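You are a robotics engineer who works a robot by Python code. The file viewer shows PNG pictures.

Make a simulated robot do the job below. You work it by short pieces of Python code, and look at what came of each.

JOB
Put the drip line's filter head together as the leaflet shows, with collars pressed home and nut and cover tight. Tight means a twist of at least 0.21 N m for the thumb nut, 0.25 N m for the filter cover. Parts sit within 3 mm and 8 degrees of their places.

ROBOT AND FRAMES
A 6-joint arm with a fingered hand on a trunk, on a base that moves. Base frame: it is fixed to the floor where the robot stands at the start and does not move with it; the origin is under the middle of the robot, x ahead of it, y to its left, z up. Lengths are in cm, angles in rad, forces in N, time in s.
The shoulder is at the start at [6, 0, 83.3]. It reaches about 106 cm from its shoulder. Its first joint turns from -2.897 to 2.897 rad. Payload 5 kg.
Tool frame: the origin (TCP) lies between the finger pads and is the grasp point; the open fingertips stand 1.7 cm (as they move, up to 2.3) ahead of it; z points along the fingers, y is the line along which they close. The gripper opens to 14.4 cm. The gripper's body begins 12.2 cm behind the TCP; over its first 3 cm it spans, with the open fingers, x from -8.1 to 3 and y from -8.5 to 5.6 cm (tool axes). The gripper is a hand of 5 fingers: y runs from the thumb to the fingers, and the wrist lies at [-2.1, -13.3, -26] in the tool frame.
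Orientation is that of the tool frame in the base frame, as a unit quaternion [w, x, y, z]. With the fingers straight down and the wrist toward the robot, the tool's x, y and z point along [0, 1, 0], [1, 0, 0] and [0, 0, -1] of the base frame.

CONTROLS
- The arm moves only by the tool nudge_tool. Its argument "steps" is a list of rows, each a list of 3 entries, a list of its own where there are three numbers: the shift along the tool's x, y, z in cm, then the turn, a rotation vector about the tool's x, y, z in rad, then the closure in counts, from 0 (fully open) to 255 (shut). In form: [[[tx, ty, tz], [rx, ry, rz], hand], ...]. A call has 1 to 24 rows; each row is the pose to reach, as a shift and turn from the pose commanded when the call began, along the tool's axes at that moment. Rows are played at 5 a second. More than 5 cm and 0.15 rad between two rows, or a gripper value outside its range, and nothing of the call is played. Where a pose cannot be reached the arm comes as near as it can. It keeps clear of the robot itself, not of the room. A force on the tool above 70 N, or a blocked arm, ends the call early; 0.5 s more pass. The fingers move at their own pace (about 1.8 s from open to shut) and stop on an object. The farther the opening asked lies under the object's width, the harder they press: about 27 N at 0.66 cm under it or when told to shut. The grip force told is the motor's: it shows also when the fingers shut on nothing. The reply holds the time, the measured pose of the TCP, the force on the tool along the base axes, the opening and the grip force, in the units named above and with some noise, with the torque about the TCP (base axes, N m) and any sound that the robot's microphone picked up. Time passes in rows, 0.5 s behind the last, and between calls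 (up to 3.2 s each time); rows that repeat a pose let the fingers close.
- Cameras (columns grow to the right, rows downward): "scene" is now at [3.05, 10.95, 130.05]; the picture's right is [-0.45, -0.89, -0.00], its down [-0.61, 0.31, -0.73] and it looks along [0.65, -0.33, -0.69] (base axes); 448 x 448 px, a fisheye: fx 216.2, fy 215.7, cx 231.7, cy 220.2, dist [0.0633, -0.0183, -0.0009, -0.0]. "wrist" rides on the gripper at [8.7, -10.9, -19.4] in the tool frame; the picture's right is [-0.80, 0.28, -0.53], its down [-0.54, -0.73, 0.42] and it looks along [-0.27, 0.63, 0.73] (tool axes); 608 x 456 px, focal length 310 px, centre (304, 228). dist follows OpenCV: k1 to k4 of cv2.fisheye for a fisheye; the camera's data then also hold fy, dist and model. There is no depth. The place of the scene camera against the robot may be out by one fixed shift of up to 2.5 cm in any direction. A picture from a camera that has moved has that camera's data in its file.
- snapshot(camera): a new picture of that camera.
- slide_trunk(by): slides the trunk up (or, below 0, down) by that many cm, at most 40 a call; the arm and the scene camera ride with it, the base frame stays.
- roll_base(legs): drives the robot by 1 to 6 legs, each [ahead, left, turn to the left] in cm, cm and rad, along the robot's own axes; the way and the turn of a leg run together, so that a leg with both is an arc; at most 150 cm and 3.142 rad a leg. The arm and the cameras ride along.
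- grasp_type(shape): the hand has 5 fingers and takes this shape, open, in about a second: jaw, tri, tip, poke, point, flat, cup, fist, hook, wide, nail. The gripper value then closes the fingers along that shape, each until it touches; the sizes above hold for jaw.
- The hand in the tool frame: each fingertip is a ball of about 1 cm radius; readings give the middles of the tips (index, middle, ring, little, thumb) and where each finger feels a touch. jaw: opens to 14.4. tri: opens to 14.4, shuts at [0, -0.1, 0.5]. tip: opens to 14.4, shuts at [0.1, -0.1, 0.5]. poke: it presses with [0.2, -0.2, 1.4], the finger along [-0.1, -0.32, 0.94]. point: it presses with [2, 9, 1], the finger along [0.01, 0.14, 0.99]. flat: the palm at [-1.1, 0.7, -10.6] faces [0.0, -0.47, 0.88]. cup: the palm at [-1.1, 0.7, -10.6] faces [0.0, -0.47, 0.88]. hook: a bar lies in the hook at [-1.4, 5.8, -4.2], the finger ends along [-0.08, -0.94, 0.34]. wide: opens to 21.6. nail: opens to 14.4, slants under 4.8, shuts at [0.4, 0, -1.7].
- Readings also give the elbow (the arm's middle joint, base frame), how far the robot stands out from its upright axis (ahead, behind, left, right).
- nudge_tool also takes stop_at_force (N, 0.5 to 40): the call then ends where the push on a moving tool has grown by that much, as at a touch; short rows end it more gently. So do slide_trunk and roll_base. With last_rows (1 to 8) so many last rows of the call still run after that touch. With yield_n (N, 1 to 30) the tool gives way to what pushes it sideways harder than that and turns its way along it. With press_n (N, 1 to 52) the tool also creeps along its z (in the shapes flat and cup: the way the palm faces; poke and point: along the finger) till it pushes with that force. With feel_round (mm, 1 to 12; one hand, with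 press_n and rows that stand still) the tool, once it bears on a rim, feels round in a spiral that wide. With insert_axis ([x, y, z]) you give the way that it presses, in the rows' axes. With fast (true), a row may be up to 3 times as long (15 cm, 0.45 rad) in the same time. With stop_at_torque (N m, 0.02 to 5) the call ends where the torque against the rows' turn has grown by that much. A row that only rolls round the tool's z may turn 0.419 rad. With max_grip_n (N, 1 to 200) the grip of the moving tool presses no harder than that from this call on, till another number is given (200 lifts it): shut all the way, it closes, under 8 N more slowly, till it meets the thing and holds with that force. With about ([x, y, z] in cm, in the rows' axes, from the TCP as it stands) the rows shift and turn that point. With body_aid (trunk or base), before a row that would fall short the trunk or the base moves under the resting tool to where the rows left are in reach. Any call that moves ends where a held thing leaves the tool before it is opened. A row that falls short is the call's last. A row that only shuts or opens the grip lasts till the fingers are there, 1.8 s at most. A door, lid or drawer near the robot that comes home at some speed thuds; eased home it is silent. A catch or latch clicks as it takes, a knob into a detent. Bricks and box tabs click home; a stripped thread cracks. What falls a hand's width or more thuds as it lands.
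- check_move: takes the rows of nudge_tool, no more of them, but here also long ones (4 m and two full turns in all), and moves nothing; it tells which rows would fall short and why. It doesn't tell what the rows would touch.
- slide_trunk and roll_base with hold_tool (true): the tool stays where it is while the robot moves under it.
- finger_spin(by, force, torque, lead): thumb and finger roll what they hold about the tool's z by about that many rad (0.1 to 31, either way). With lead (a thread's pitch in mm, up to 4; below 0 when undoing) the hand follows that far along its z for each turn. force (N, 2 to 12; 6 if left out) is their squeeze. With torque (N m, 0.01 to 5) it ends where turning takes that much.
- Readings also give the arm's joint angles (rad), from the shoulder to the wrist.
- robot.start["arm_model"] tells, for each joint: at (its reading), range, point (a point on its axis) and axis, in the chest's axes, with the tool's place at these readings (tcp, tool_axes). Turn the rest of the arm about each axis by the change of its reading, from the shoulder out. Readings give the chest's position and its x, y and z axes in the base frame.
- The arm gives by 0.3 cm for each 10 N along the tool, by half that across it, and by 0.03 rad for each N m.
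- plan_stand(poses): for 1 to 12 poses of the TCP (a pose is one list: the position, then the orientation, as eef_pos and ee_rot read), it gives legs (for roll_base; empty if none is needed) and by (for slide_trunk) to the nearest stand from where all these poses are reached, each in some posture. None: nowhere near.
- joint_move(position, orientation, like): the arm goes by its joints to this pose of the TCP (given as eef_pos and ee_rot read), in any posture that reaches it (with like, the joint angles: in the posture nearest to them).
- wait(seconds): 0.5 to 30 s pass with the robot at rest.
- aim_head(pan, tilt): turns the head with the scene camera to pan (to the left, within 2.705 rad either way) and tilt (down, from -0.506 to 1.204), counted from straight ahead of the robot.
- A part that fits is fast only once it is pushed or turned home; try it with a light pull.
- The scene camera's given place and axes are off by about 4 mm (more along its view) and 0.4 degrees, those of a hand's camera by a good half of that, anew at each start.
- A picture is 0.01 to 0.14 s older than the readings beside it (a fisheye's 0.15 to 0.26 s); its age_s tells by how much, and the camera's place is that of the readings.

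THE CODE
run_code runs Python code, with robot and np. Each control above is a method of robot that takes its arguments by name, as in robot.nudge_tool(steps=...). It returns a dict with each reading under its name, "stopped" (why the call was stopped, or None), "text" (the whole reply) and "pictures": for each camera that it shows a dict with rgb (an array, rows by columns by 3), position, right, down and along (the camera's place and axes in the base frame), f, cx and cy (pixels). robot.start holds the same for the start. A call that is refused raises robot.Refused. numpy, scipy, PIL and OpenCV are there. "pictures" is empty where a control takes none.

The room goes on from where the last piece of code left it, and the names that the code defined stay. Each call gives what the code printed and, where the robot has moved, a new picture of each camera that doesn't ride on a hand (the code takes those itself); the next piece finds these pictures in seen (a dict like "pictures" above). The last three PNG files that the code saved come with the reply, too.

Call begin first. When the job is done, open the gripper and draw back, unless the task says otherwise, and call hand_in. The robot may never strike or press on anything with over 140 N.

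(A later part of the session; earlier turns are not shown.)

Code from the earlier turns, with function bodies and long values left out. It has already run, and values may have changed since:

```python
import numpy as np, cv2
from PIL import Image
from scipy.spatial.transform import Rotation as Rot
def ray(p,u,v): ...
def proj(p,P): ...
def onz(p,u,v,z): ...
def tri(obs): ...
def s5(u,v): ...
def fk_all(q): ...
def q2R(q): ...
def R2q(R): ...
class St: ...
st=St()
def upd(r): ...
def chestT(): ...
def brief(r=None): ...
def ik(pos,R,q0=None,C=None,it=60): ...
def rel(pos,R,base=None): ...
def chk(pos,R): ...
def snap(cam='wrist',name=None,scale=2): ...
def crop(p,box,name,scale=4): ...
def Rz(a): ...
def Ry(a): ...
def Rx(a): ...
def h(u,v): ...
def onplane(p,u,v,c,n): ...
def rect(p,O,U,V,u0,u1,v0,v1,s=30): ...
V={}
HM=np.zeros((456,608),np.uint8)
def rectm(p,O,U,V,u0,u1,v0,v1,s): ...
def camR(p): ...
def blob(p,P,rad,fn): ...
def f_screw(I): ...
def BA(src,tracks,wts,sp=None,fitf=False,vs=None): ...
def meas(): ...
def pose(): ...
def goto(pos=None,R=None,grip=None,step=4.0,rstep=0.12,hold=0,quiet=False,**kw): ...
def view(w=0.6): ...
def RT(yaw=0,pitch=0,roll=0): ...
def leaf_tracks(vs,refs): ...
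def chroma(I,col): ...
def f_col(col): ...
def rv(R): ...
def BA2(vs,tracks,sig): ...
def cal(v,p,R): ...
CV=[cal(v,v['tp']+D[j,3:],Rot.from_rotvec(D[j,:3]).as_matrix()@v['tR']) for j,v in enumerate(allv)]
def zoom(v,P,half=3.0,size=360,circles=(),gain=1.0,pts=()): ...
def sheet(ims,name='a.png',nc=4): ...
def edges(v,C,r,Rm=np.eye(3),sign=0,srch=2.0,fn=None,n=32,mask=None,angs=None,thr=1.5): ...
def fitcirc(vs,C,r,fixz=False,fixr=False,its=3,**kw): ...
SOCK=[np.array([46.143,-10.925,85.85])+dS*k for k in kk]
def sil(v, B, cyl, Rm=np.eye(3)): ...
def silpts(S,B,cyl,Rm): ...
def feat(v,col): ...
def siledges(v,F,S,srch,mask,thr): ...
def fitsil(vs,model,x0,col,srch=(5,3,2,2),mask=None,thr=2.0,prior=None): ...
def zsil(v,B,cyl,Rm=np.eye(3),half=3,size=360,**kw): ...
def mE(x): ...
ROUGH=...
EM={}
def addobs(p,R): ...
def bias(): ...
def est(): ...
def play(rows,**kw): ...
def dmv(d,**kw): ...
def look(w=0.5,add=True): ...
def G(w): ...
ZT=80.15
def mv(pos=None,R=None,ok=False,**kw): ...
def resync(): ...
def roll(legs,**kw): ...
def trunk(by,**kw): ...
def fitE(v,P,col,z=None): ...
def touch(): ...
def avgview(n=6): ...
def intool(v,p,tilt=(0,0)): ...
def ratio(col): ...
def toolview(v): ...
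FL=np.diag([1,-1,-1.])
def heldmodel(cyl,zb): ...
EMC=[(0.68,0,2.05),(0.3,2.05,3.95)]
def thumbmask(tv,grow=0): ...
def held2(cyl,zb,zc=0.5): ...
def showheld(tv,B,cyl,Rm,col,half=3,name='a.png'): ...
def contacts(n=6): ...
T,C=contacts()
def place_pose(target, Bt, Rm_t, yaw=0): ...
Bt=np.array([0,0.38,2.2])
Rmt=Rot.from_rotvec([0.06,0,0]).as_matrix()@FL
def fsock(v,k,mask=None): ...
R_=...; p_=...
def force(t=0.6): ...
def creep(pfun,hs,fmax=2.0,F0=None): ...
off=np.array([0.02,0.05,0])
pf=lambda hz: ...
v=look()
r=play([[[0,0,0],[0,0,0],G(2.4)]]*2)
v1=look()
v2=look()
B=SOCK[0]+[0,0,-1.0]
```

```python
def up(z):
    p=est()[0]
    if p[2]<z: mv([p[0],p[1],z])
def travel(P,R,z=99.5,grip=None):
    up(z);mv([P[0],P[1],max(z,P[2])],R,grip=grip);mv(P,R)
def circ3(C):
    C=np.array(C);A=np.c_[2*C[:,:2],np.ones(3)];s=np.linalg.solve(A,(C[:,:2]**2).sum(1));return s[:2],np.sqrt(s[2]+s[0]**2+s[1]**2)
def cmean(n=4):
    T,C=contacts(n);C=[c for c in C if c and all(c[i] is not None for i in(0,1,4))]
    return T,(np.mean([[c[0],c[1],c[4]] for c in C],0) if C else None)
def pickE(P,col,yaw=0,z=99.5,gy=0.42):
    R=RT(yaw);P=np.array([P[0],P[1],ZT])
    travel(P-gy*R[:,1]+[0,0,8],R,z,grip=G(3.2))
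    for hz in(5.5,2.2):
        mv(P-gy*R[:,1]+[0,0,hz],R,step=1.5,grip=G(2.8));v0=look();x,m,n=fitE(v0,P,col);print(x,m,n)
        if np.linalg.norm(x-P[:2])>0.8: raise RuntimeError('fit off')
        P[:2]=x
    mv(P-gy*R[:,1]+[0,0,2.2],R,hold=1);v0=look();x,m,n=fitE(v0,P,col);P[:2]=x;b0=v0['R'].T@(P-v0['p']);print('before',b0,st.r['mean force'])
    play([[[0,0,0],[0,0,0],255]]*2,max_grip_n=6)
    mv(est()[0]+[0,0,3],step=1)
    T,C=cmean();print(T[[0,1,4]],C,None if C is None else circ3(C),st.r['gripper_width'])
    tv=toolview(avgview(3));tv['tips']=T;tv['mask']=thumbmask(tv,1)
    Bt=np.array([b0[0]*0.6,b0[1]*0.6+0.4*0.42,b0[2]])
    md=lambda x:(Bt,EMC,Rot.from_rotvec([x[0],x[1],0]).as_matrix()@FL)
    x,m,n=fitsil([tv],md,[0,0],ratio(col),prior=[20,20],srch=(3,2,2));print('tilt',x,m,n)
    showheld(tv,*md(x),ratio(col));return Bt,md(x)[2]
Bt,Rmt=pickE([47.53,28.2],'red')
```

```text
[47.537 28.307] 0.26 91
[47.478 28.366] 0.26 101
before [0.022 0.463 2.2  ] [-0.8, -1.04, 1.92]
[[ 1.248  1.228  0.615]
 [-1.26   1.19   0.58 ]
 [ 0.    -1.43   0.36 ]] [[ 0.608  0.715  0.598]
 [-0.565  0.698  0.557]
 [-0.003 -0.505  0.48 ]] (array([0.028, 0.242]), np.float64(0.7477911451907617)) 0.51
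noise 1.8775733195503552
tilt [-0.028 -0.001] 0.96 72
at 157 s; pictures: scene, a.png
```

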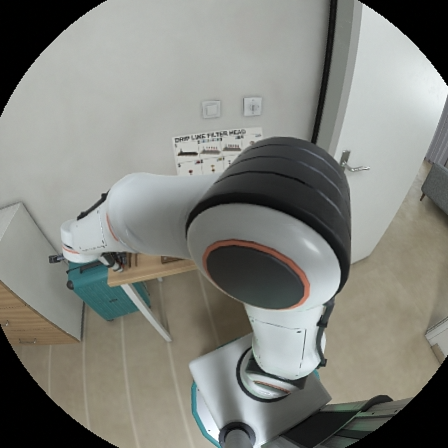

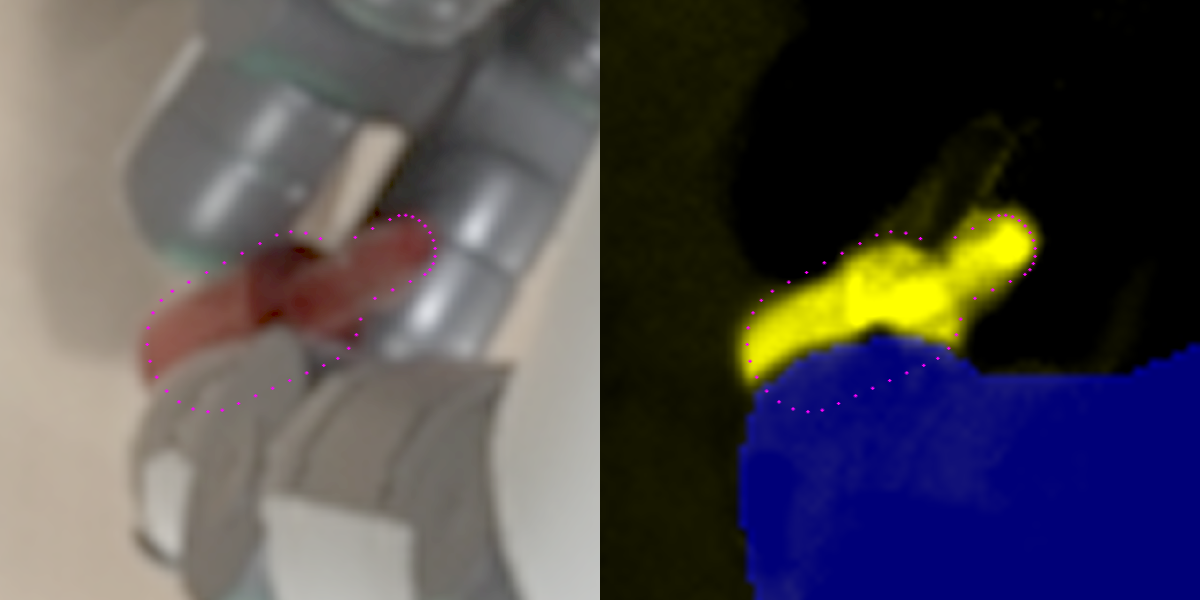

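```python
def heldE(col,zb=2.2,n=4):
    T,C=cmean(n);c,r_=circ3(C);print('contacts',c,r_,C[:,2])
    tv=toolview(avgview(3));tv['tips']=T;tv['mask']=thumbmask(tv,2)
    md=held2(EMC,zb)
    out=[]
    for f in (col,ratio(col)):
        x,m,n=fitsil([tv],md,[c[0],c[1],0,0,0],f,prior=[25,25,10,10,10],srch=(3,2,2),thr=1.2);print(x,m,n,md(x)[0]);out.append(x)
    x=np.mean(out,0);B,_,Rm=md(x);showheld(tv,B,EMC,Rm,ratio(col));return B,Rm
Bt,Rmt=heldE('red')
```

```text
contacts [-0.049  0.251] 0.7559054587256394 [0.475 0.482 0.412]
noise 2.3430412373886313
[ 0.026  0.259  0.024  0.016 -0.022] 0.29 73 [0.053 0.218 2.177]
[ 0.007  0.255  0.046 -0.014  0.002] 0.22 73 [-0.016  0.178  2.2  ]
at 159 s; pictures: scene, a.png
```

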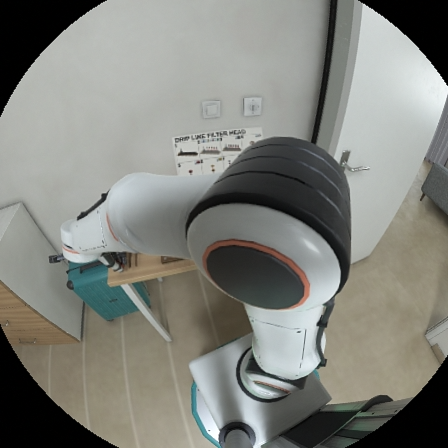

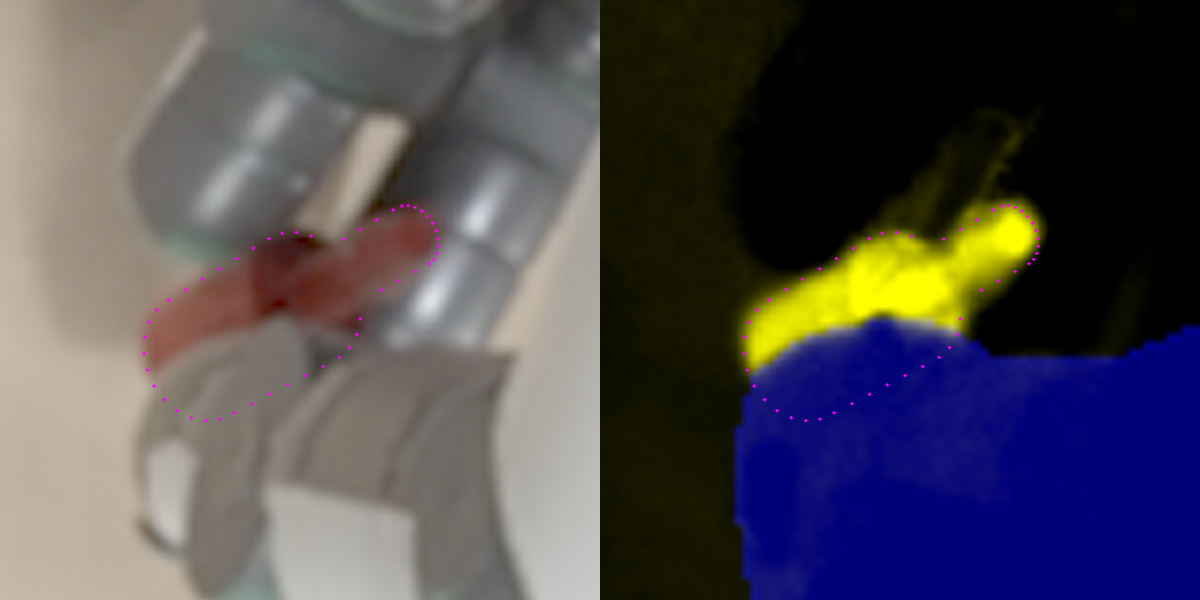

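```python
def sockoff(k,Bt,Rmt,hs=(6,3.5),yaw=0):
    o=[]
    for hz in hs:
        mv(*place_pose(SOCK[k]+[0,0,hz],Bt,Rmt,yaw));v=look();f=fsock(v,k);print('sock',f);o.append(f[0])
    return np.r_[np.mean(o,0),0]
def placeE(k,col,Bt,Rmt,z=99.5):
    travel(*place_pose(SOCK[k]+[0,0,7],Bt,Rmt),z)
    B2,R2=heldE(col);print('held moved',B2-Bt);Bt,Rmt=B2,R2
    off=sockoff(k,Bt,Rmt);assert np.linalg.norm(off)<0.3
    pf=lambda hz: place_pose(SOCK[k]+off+[0,0,hz],Bt,Rmt)
    mv(*pf(0.5),step=1)
    hz,F=creep(pf,[0.1,-0.1,-0.25,-0.45,-0.6,-0.72],fmax=2.2)
    if hz is not None and hz>-0.55: raise RuntimeError('blocked')
    v0=look()
    play([[[0,0,0],[0,0,0],G(2.4)]]*2);v1=look()
    mv(est()[0]+[0,0,5],step=1.5);v2=look();B=SOCK[k]+[0,0,-1.0]
    sheet([zsil(v,B,EMC,size=480,gain=2) for v in(v0,v1,v2)],'b.png',3)
placeE(1,'red',Bt,Rmt)
```

```text
contacts [0.009 0.24 ] 0.7585008669404166 [0.502 0.505 0.385]
noise 2.616282824071838
[ 0.017  0.281  0.043  0.019 -0.015] 0.22 78 [0.049 0.209 2.183]
[ 0.003  0.243  0.099  0.035 -0.097] 0.24 81 [0.06  0.085 2.095]
held moved [ 0.036 -0.052 -0.05 ]
sock (array([ 0.063, -0.081]), np.float64(0.12), 34)
sock (array([ 0.148, -0.051]), np.float64(0.2), 34)
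0.1 [-0.2  -0.22 -0.49] 0.56 5.9 []
-0.1 [-1.43  0.68  2.55] 0.44 5.6 []
Traceback (most recent call last):
  File "code35", line 19, in <module>
    placeE(1,'red',Bt,Rmt)
    ~~~~~~^^^^^^^^^^^^^^^^
  File "code35", line 14, in placeE
    if hz is not None and hz>-0.55: raise RuntimeError('blocked')
                                    ^^^^^^^^^^^^^^^^^^^^^^^^^^^^^
RuntimeError: blocked
at 172 s; pictures: scene, a.png
```

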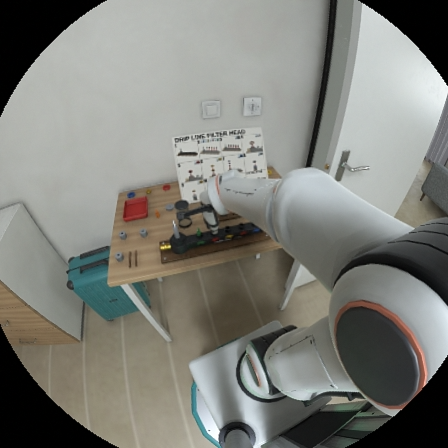

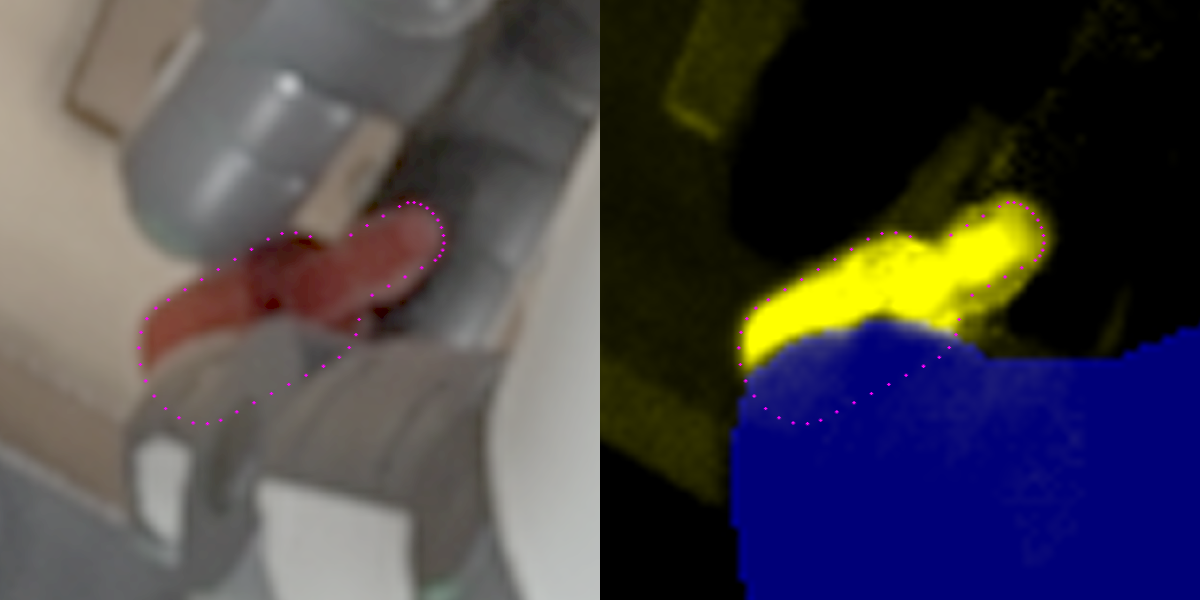

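```python
pc,Rc_=est()
def search(pc,Rc_,h0,hs,hok,fmax=2.2,tries=6,shift=0.08,F=None,back=0.25):
    # pc: TCP place at which the part's leading edge is at height h0 over the mouth
    off=np.zeros(3)
    for t in range(tries):
        if F is not None:
            mv(pc+off+[0,0,back-h0],Rc_,step=0.4)
            d=F[:2]/max(np.linalg.norm(F[:2]),1e-6)
            if np.linalg.norm(F[:2])<0.45: a=2.4*t;d=np.array([np.cos(a),np.sin(a)]);off[:2]=d*shift*1.2
            else: off[:2]+=d*shift
            print('try',off);mv(pc+off+[0,0,back-h0],Rc_,step=0.4)
        hz,F=creep(lambda hz:(pc+off+[0,0,hz-h0],Rc_),hs,fmax=fmax)
        if hz is None or hz<=hok: return off,hz
        F=force(1.0);print('blocked',F)
    raise RuntimeError('no entry')
print(search(pc,Rc_,-0.1,[0.05,-0.1,-0.25,-0.45,-0.6,-0.72],-0.55,F=np.array([-1.43,0.68,2.5]),shift=0.1,tries=3))
v0=look();print(touch());sheet([zsil(v0,SOCK[1]+[0,0,-0.72],EMC,size=600,gain=2)],'b.png',1)
```

```text
try [-0.09   0.043  0.   ]
0.05 [ 0.14  0.45 -0.37] 0.44 6.5 []
-0.1 [0.45 0.52 0.31] 0.67 5.6 []
-0.25 [ 0.13  0.69 -0.59] 0.65 6.3 []
-0.45 [-0.16  0.4  -0.13] 0.66 6.2 []
-0.6 [-0.61  1.51  0.11] 0.56 6.3 []
-0.72 [-0.7   1.74  0.93] 0.56 5.9 []
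(array([-0.09 ,  0.043,  0.   ]), None)
['touch: [[0.53, 0.75, 0.45], [-0.61, 0.68, 0.59], -, -, [-0.07, -0.45, 0.45]]']
at 179 s; pictures: scene, b.png
```

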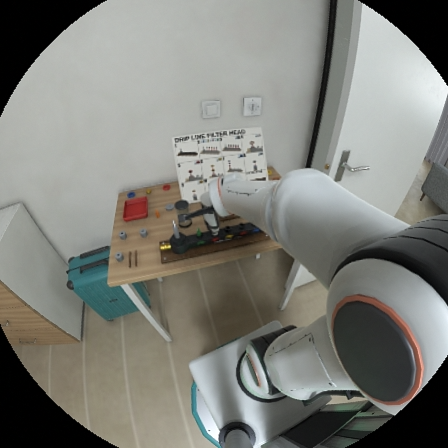

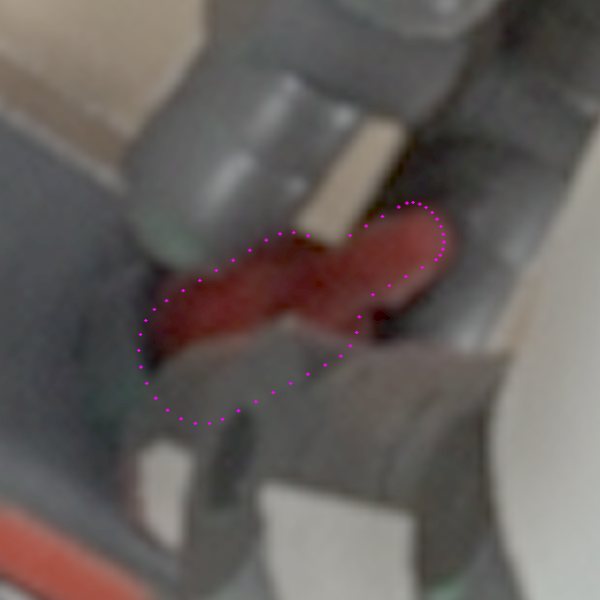

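```python
def releaseE(k):
    play([[[0,0,0],[0,0,0],G(2.4)]]*2);v1=look()
    mv(est()[0]+[0,0,5],step=1.5);v2=look();B=SOCK[k]+[0,0,-1.0]
    sheet([zsil(v,B,EMC,size=480,gain=2) for v in(v1,v2)],'b.png',2)
releaseE(1)
def pickE(P,col,yaw=0,z=99.5,gy=0.36):
    R=RT(yaw);P=np.array([P[0],P[1],ZT])
    travel(P-gy*R[:,1]+[0,0,8],R,z,grip=G(3.2))
    for hz in(5.5,2.2):
        mv(P-gy*R[:,1]+[0,0,hz],R,step=1.5,grip=G(2.8));v0=look();x,m,n=fitE(v0,P,col);print(x,m,n)
        if np.linalg.norm(x-P[:2])>0.8: raise RuntimeError('fit off')
        P[:2]=x
    mv(P-gy*R[:,1]+[0,0,2.2],R,hold=1);v0=look();x,m,n=fitE(v0,P,col);P[:2]=x;b0=v0['R'].T@(P-v0['p']);print('before',b0,st.r['mean force'])
    play([[[0,0,0],[0,0,0],255]]*2,max_grip_n=6)
    mv(est()[0]+[0,0,3],step=1)
    return heldE(col)
Bt,Rmt=pickE(EM['yellow'],'yellow',z=95)
```

```text
[ 66.365 -14.763] 0.21 91
[ 66.462 -14.734] 0.23 101
before [-0.032  0.378  2.176] [-0.01, 0.11, -0.07]
contacts [-0.046  0.292] 0.7450433321958655 [0.467 0.515 0.4  ]
noise 1.2154861593123476
[-0.039  0.332  0.025  0.024 -0.1  ] 0.3 78 [0.    0.292 2.099]
[-0.028  0.305  0.103  0.045 -0.206] 0.23 73 [0.039 0.152 1.984]
at 196 s; pictures: scene, b.png, a.png
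```

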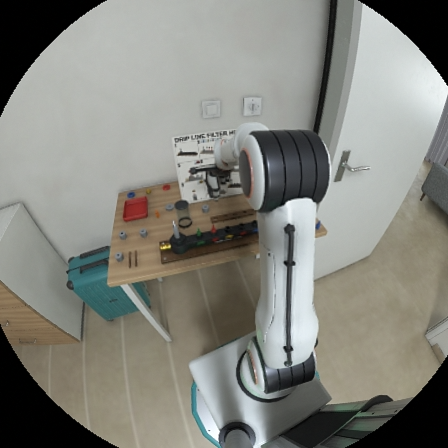

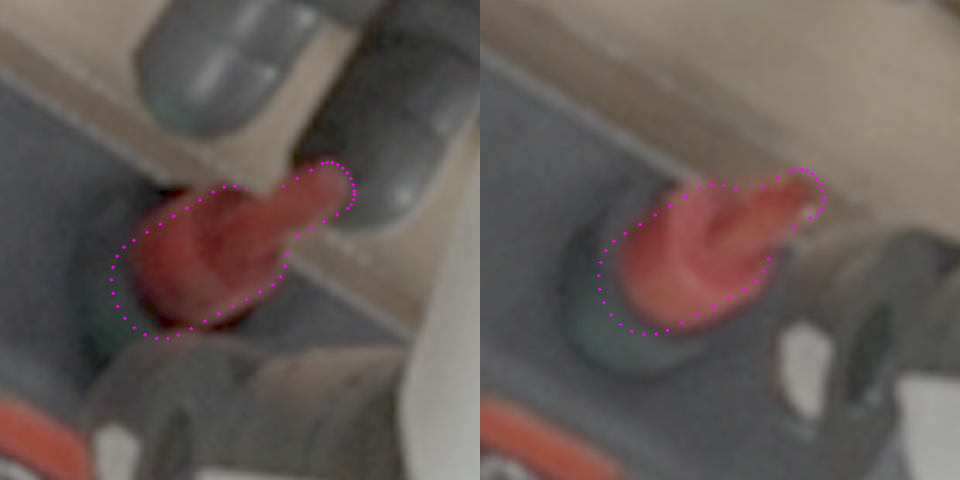

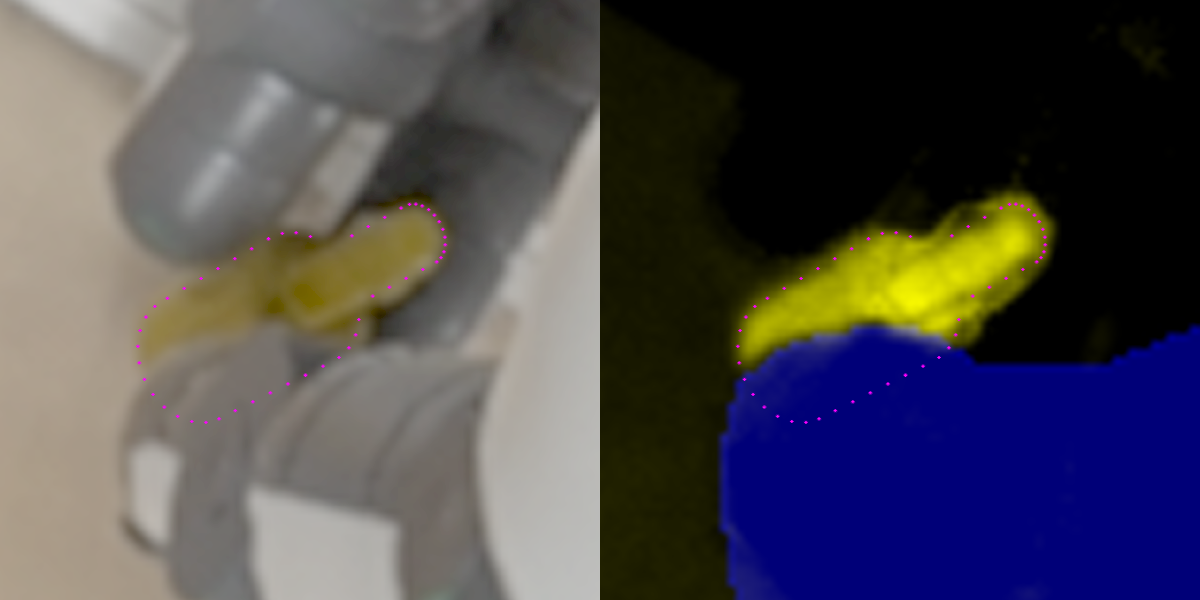

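```python
def heldE(col,zb=2.2,n=4):
    T,C=cmean(n);c,r_=circ3(C);print('contacts',c,r_,C[:,2])
    tv=toolview(avgview(3));tv['tips']=T;tv['mask']=thumbmask(tv,2)
    md=held2(EMC,zb)
    x,m,n=fitsil([tv],md,[c[0],c[1],0,0,0],col,prior=[25,25,25,25,30],srch=(3,2,2),thr=1.2);print(x,m,n,md(x)[0])
    B,_,Rm=md(x);showheld(tv,B,EMC,Rm,ratio(col));return B,Rm
def placeE(k,col,Bt,Rmt,z=99.5):
    travel(*place_pose(SOCK[k]+[0,0,7],Bt,Rmt),z)
    Bt,Rmt=heldE(col)
    off=sockoff(k,Bt,Rmt,hs=(6,4.5))*0.7;assert np.linalg.norm(off)<0.3
    pc,Rc_=place_pose(SOCK[k]+off,Bt,Rmt)
    mv(pc+[0,0,0.5],Rc_,step=1)
    print(search(pc,Rc_,0,[0.1,-0.1,-0.25,-0.45,-0.6,-0.72],-0.55,tries=4))
    releaseE(k)
placeE(2,'yellow',np.array([-0.02,0.3,2.2]),FL,z=95)
```

```text
contacts [-0.015  0.346] 0.7514120416107067 [0.492 0.537 0.427]
noise 1.5474336902207317
[-0.101  0.38   0.007 -0.015 -0.006] 0.29 70 [-0.126  0.369  2.194]
sock (array([0.007, 0.04 ]), np.float64(0.1), 34)
sock (array([-0.066,  0.017]), np.float64(0.12), 34)
0.1 [ 0.18  0.09 -0.15] 0.66 6.0 []
-0.1 [ 0.09 -0.67 -0.64] 0.66 5.7 []
-0.25 [ 0.09 -0.42  1.95] 0.68 6.0 []
-0.45 [ 0.14 -1.64  5.47] 0.69 5.6 []
blocked [ 0.35 -0.93  5.52]
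try [ 0.028 -0.075  0.   ]
0.1 [ 0.3  -0.1  -0.27] 0.42 6.0 []
-0.1 [ 0.08  0.12 -0.13] 0.42 6.1 []
-0.25 [ 1.58 -0.91  1.38] 0.42 5.7 []
blocked [ 0.98 -0.63  1.72]
try [ 0.095 -0.118  0.   ]
0.1 [ 0.29  0.66 -0.08] 0.45 6.0 []
-0.1 [-0.56  0.22 -0.12] 0.45 5.8 []
-0.25 [-0.14  0.08  0.03] 0.48 6.3 []
-0.45 [ 0.88 -0.63  0.32] 0.48 6.0 []
-0.6 [0.7  0.   0.23] 0.48 6.1 []
-0.72 [ 1.12 -0.71  2.24] 0.49 6.2 []
(array([ 0.095, -0.118,  0.   ]), -0.72)
at 226 s; pictures: scene, a.png, b.png
```

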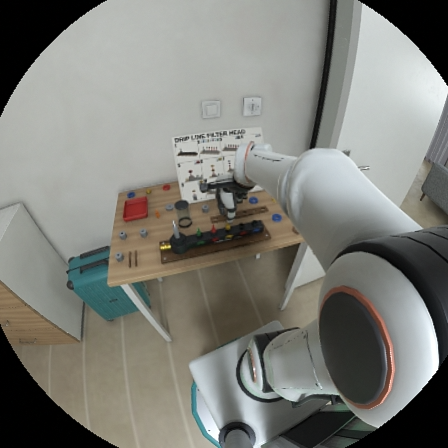

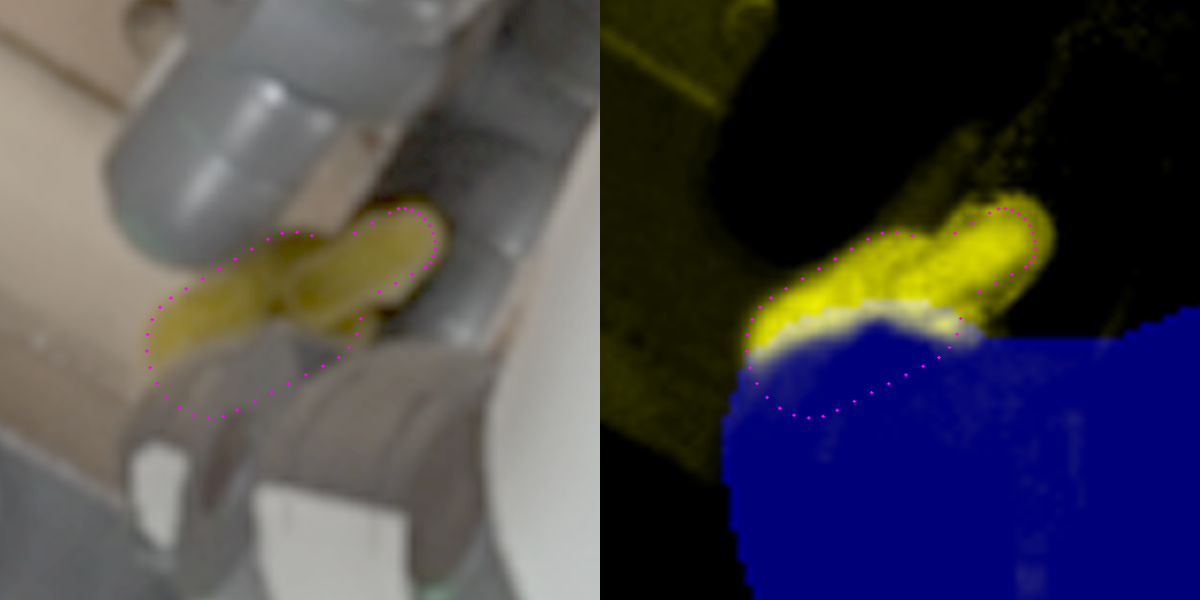

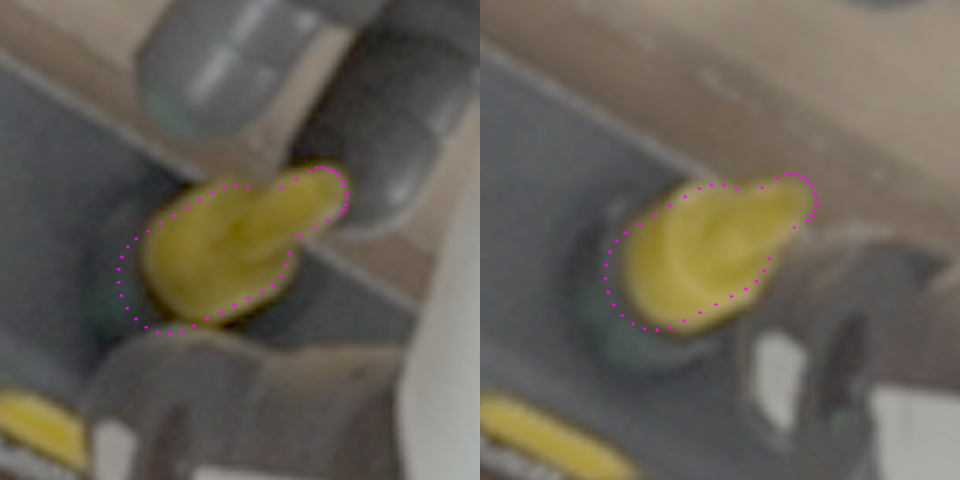

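```python
def heldE(col,zb=2.2,n=5):
    T,C=cmean(n);c,r_=circ3(C);print('contacts',c,r_,C[:,2])
    tv=toolview(avgview(3));tv['tips']=T;tv['mask']=thumbmask(tv,2)
    md=held2(EMC,zb)
    x,m,n=fitsil([tv],md,[c[0]*0.5,c[1],0,0,0],col,prior=[70,60,25,35,20],srch=(3,2,2),thr=1.2);print(x,m,n,md(x)[0])
    B,_,Rm=md(x);showheld(tv,B,EMC,Rm,ratio(col));return B,Rm
COL={'R':onz(V['a'],*h(524,499),82.3),'M':onz(V['b'],*h(422,242),82.3),'L1':onz(V['c'],*h(368,308),82.3),'L2':onz(V['c'],*h(268,227),82.3),'L3':onz(V['c'],*h(153,328),82.3)};print(COL)
Bt,Rmt=pickE(EM['redR'],'red',z=94)
```

```text
{'R': array([ 49.528, -46.244,  82.3  ]), 'M': array([65.058, -9.811, 82.3  ]), 'L1': array([63.054, 17.784, 82.3  ]), 'L2': array([65.617, 26.335, 82.3  ]), 'L3': array([54.977, 29.048, 82.3  ])}
[ 50.216 -40.725] 0.27 91
[ 50.235 -40.725] 0.33 101
before [-0.046  0.373  2.194] [-0.25, -0.03, 0.32]
contacts [-0.155  0.128] 0.737624221674501 [0.604 0.512 0.398]
noise 5.766321790989004
[-0.085  0.124  0.006  0.03  -0.105] 0.27 75 [-0.037  0.115  2.094]
at 240 s; pictures: scene, a.png
```

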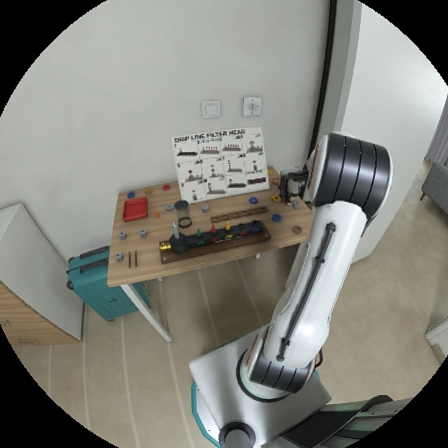

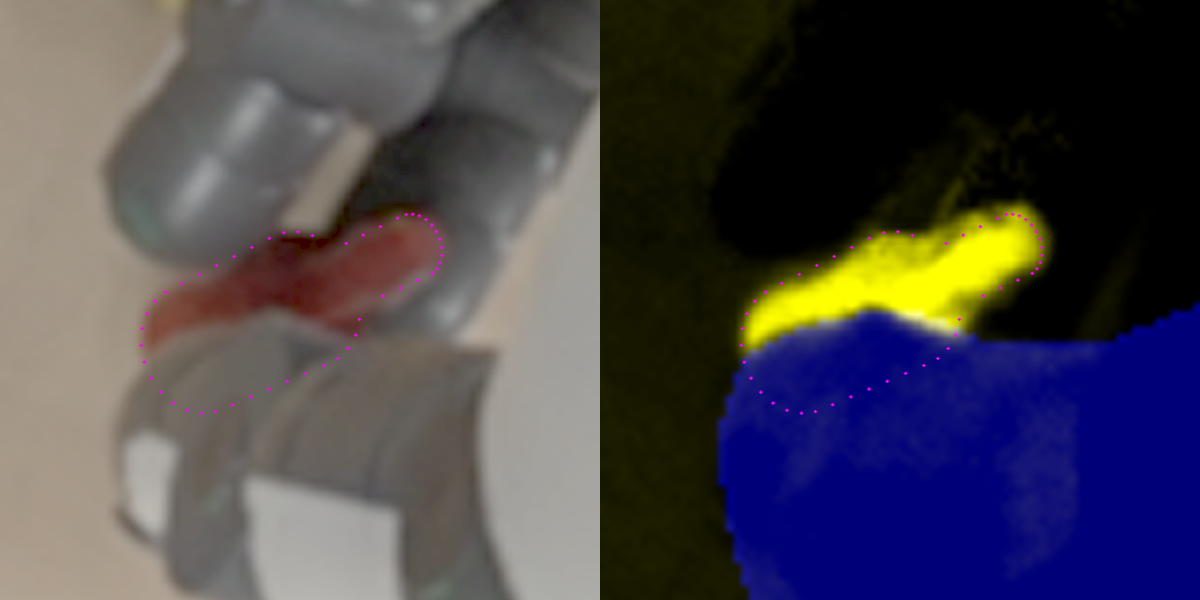

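```python
def heldE(col,zb=2.2,n=5):
    T,C=cmean(n);c,r_=circ3(C);print('contacts',c,r_,C[:,2],T[[0,1,4]].ravel())
    tv=toolview(avgview(3));tv['tips']=T;tv['mask']=thumbmask(tv,2)
    md=held2(EMC,zb)
    x,m,n=fitsil([tv],md,[c[0]*0.85,c[1],0,0,0],col,prior=[70,60,25,35,20],srch=(3,2,2),thr=1.2);print(x,m,n,md(x)[0])
    B,_,Rm=md(x);showheld(tv,B,EMC,Rm,ratio(col));return B,Rm
placeE(3,'red',Bt,Rmt,z=94)
```

```text
contacts [-0.109  0.161] 0.7315686949511133 [0.598 0.49  0.442] [ 1.244  0.946  0.528 -1.17   1.14   0.48   0.12  -1.516  0.38 ]
noise 1.3477796618688087
[-0.093  0.199  0.012  0.03  -0.03 ] 0.35 75 [-0.043  0.178  2.169]
sock (array([-0.026, -0.022]), np.float64(0.07), 34)
sock (array([-0.013,  0.022]), np.float64(0.12), 34)
0.1 [ 0.16  0.2  -0.41] 0.6 3.5 []
-0.1 [0.21 0.07 0.4 ] 0.6 4.8 []
-0.25 [ 0.53 -0.19  0.14] 0.6 4.1 []
-0.45 [ 0.23 -0.39 -0.46] 0.6 4.0 []
-0.6 [ 0.32  0.04 -0.42] 0.6 4.0 []
-0.72 [1.25 0.39 2.1 ] 0.69 6.2 []
(array([0., 0., 0.]), -0.72)
at 261 s; pictures: scene, a.png, b.png
```

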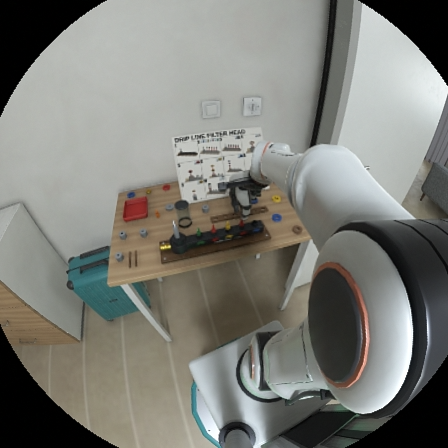

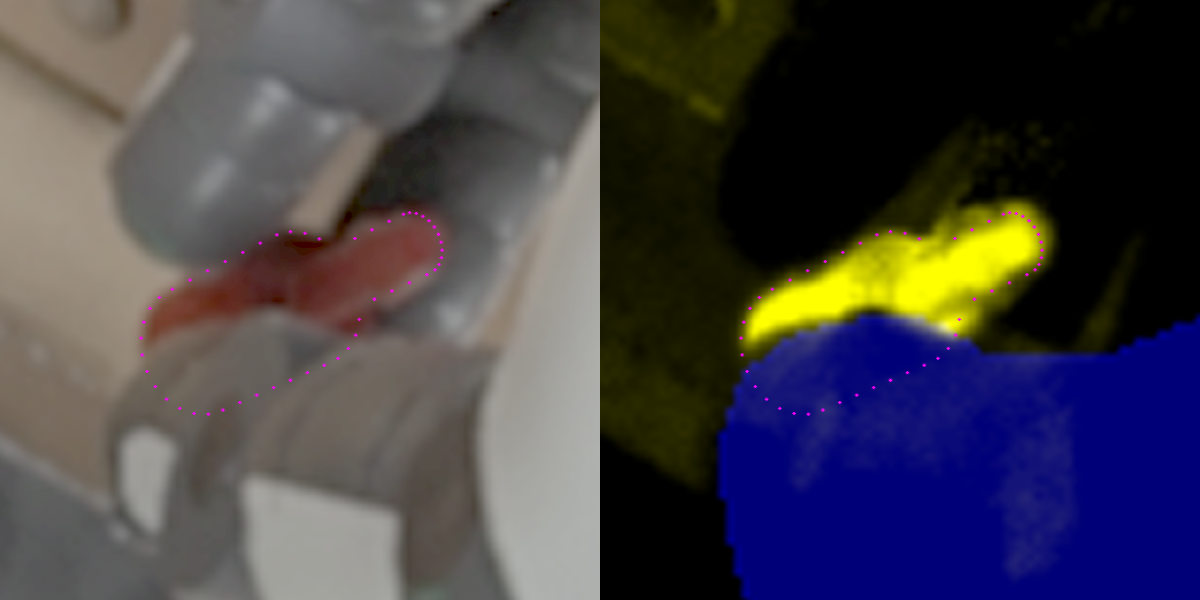

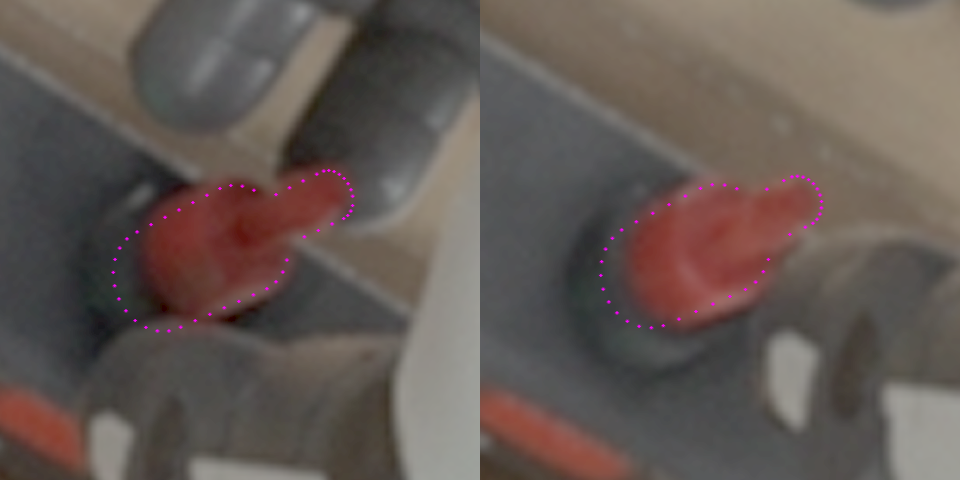

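```python
print(ROUGH['blue'],EM['blue'])
R=RT(0);travel(np.r_[ROUGH['blue'][:2]-[0.4,0],89],R,94,grip=G(3.2));v=look()
x,m,n=fitsil([v],lambda x:(np.r_[x,ZT],EMC,np.eye(3)),ROUGH['blue'][:2],'blue',srch=(8,5,3,2));print(x,m,n)
sheet([zsil(v,np.r_[x,ZT],EMC,size=480)],'c.png',1)
assert m<0.6
Bt,Rmt=pickE(x,'blue',z=88)
```

```text
[ 34.688 -45.816  81.5  ] [ 34.4   -45.256  80.772   0.59    1.823   0.258   3.815]
[ 34.455 -45.817] 0.38 84
[ 34.509 -45.82 ] 0.25 89
[ 34.515 -45.848] 0.4 101
before [0.033 0.341 2.197] [-0.14, 0.39, 0.46]
contacts [0.159 0.374] 0.7699377031338214 [0.566 0.594 0.518] [ 1.16  1.56  0.57 -1.18  1.25  0.44  0.04 -1.28  0.39]
noise 3.92770260566202
[ 0.126  0.373  0.068 -0.013 -0.034] 0.28 78 [0.104 0.26  2.162]
at 276 s; pictures: scene, c.png, a.png
```

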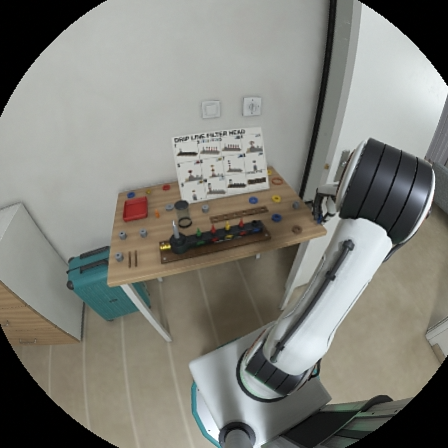

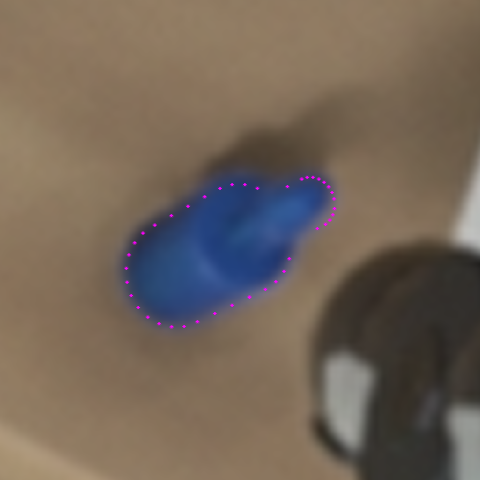

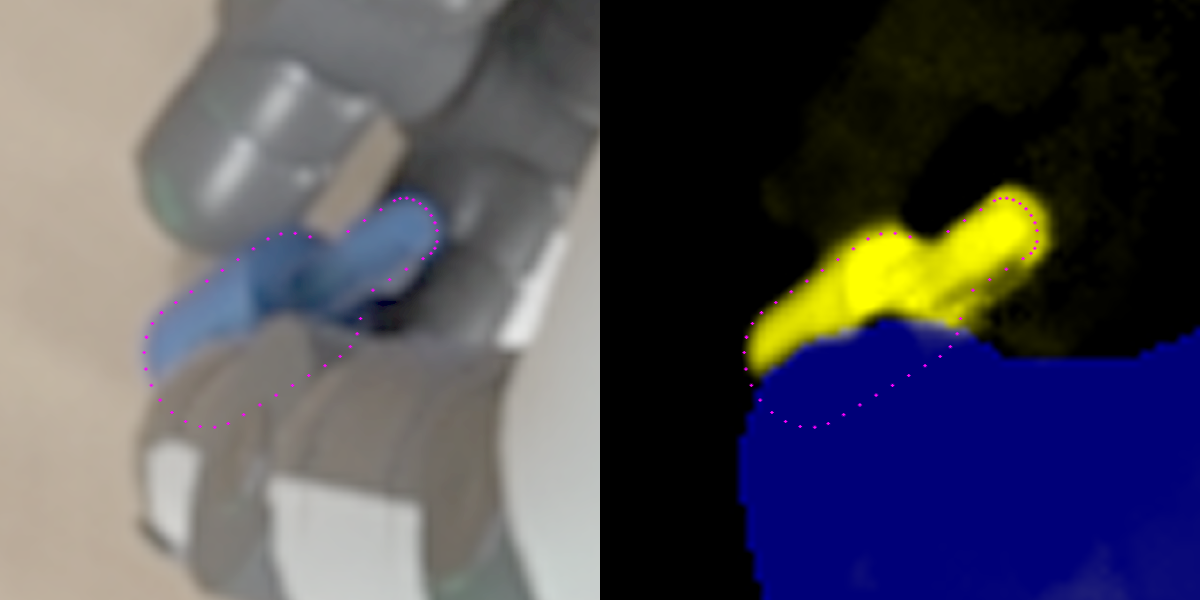

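```python
placeE(4,'blue',Bt,Rmt,z=94)
mv([44,-20,97],RT(20),grip=120);vA=look()
Image.fromarray(vA['rgb']).resize((1216,912)).save('a.png')
def mC(x): return np.array([x[0],x[1],ZT]),[(x[2],0,x[3])],np.eye(3)
CF={}
for k,P in COL.items():
    x,m,n=fitsil(CV,mC,[P[0],P[1],1.45,2.3],'grey',mask=HM,srch=(5,4,3,2,2));CF[k]=x
    print(k,x,m,n,fitcirc(CV,np.array([x[0],x[1],ZT+x[3]]),0.36,sign=1,mask=HM))
sheet([zsil(CV[j],*mC(CF[k])) for j,k in[(11,'M'),(20,'M'),(18,'M'),(14,'M'),(16,'L1'),(15,'L2'),(0,'L3'),(5,'R')]],'c.png')
```

```text
contacts [0.163 0.437] 0.7336210577213804 [0.62  0.512 0.47 ] [ 1.16  1.56  0.57 -1.18  1.25  0.44  0.04 -1.28  0.39]
noise 3.074747822153085
[ 0.073  0.436  0.053 -0.031  0.003] 0.25 74 [0.02  0.346 2.2  ]
sock (array([-0.071,  0.075]), np.float64(0.09), 34)
sock (array([-0.032,  0.087]), np.float64(0.1), 34)
0.1 [0.08 0.03 0.67] 0.45 6.2 []
-0.1 [ 0.14 -0.97  0.78] 0.46 6.3 []
-0.25 [ 0.38 -1.01  2.11] 0.47 6.7 []
blocked [ 0.83 -1.38  2.56]
try [ 0.041 -0.069  0.   ]
0.1 [ 0.23 -0.49  0.01] 0.47 6.2 []
-0.1 [ 0.23 -0.11  0.26] 0.47 6.0 []
-0.25 [ 0.08 -0.76  0.14] 0.47 5.6 []
-0.45 [ 0.56 -0.51  0.15] 0.47 6.1 []
-0.6 [ 0.41 -0.48  0.53] 0.47 6.4 []
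-0.72 [ 1.13 -0.26  2.76] 0.47 5.9 []
(array([ 0.041, -0.069,  0.   ]), -0.72)
R [ 49.352 -46.331   1.398   2.155] 0.2 444 (array([ 49.34 , -46.258,  82.337,   0.348]), np.float64(0.11240129636964455), 275)
M [64.887 -9.492  1.397  2.212] 0.2 1269 (array([64.849, -9.475, 82.304,  0.352]), np.float64(0.12195999443431821), 706)
L1 [62.713 18.077  1.405  2.181] 0.23 816 (array([62.668, 18.037, 82.354,  0.363]), np.float64(0.13936565846531418), 418)
L2 [65.399 26.61   1.426  2.085] 0.25 499 (array([65.278, 26.487, 82.395,  0.362]), np.float64(0.11112860048757092), 258)
L3 [54.716 29.499  1.436  1.853] 0.36 352 (array([54.573, 29.15 , 82.416,  0.366]), np.float64(0.12386464730701587), 210)
at 302 s; pictures: scene, b.png, a.png, c.png
```

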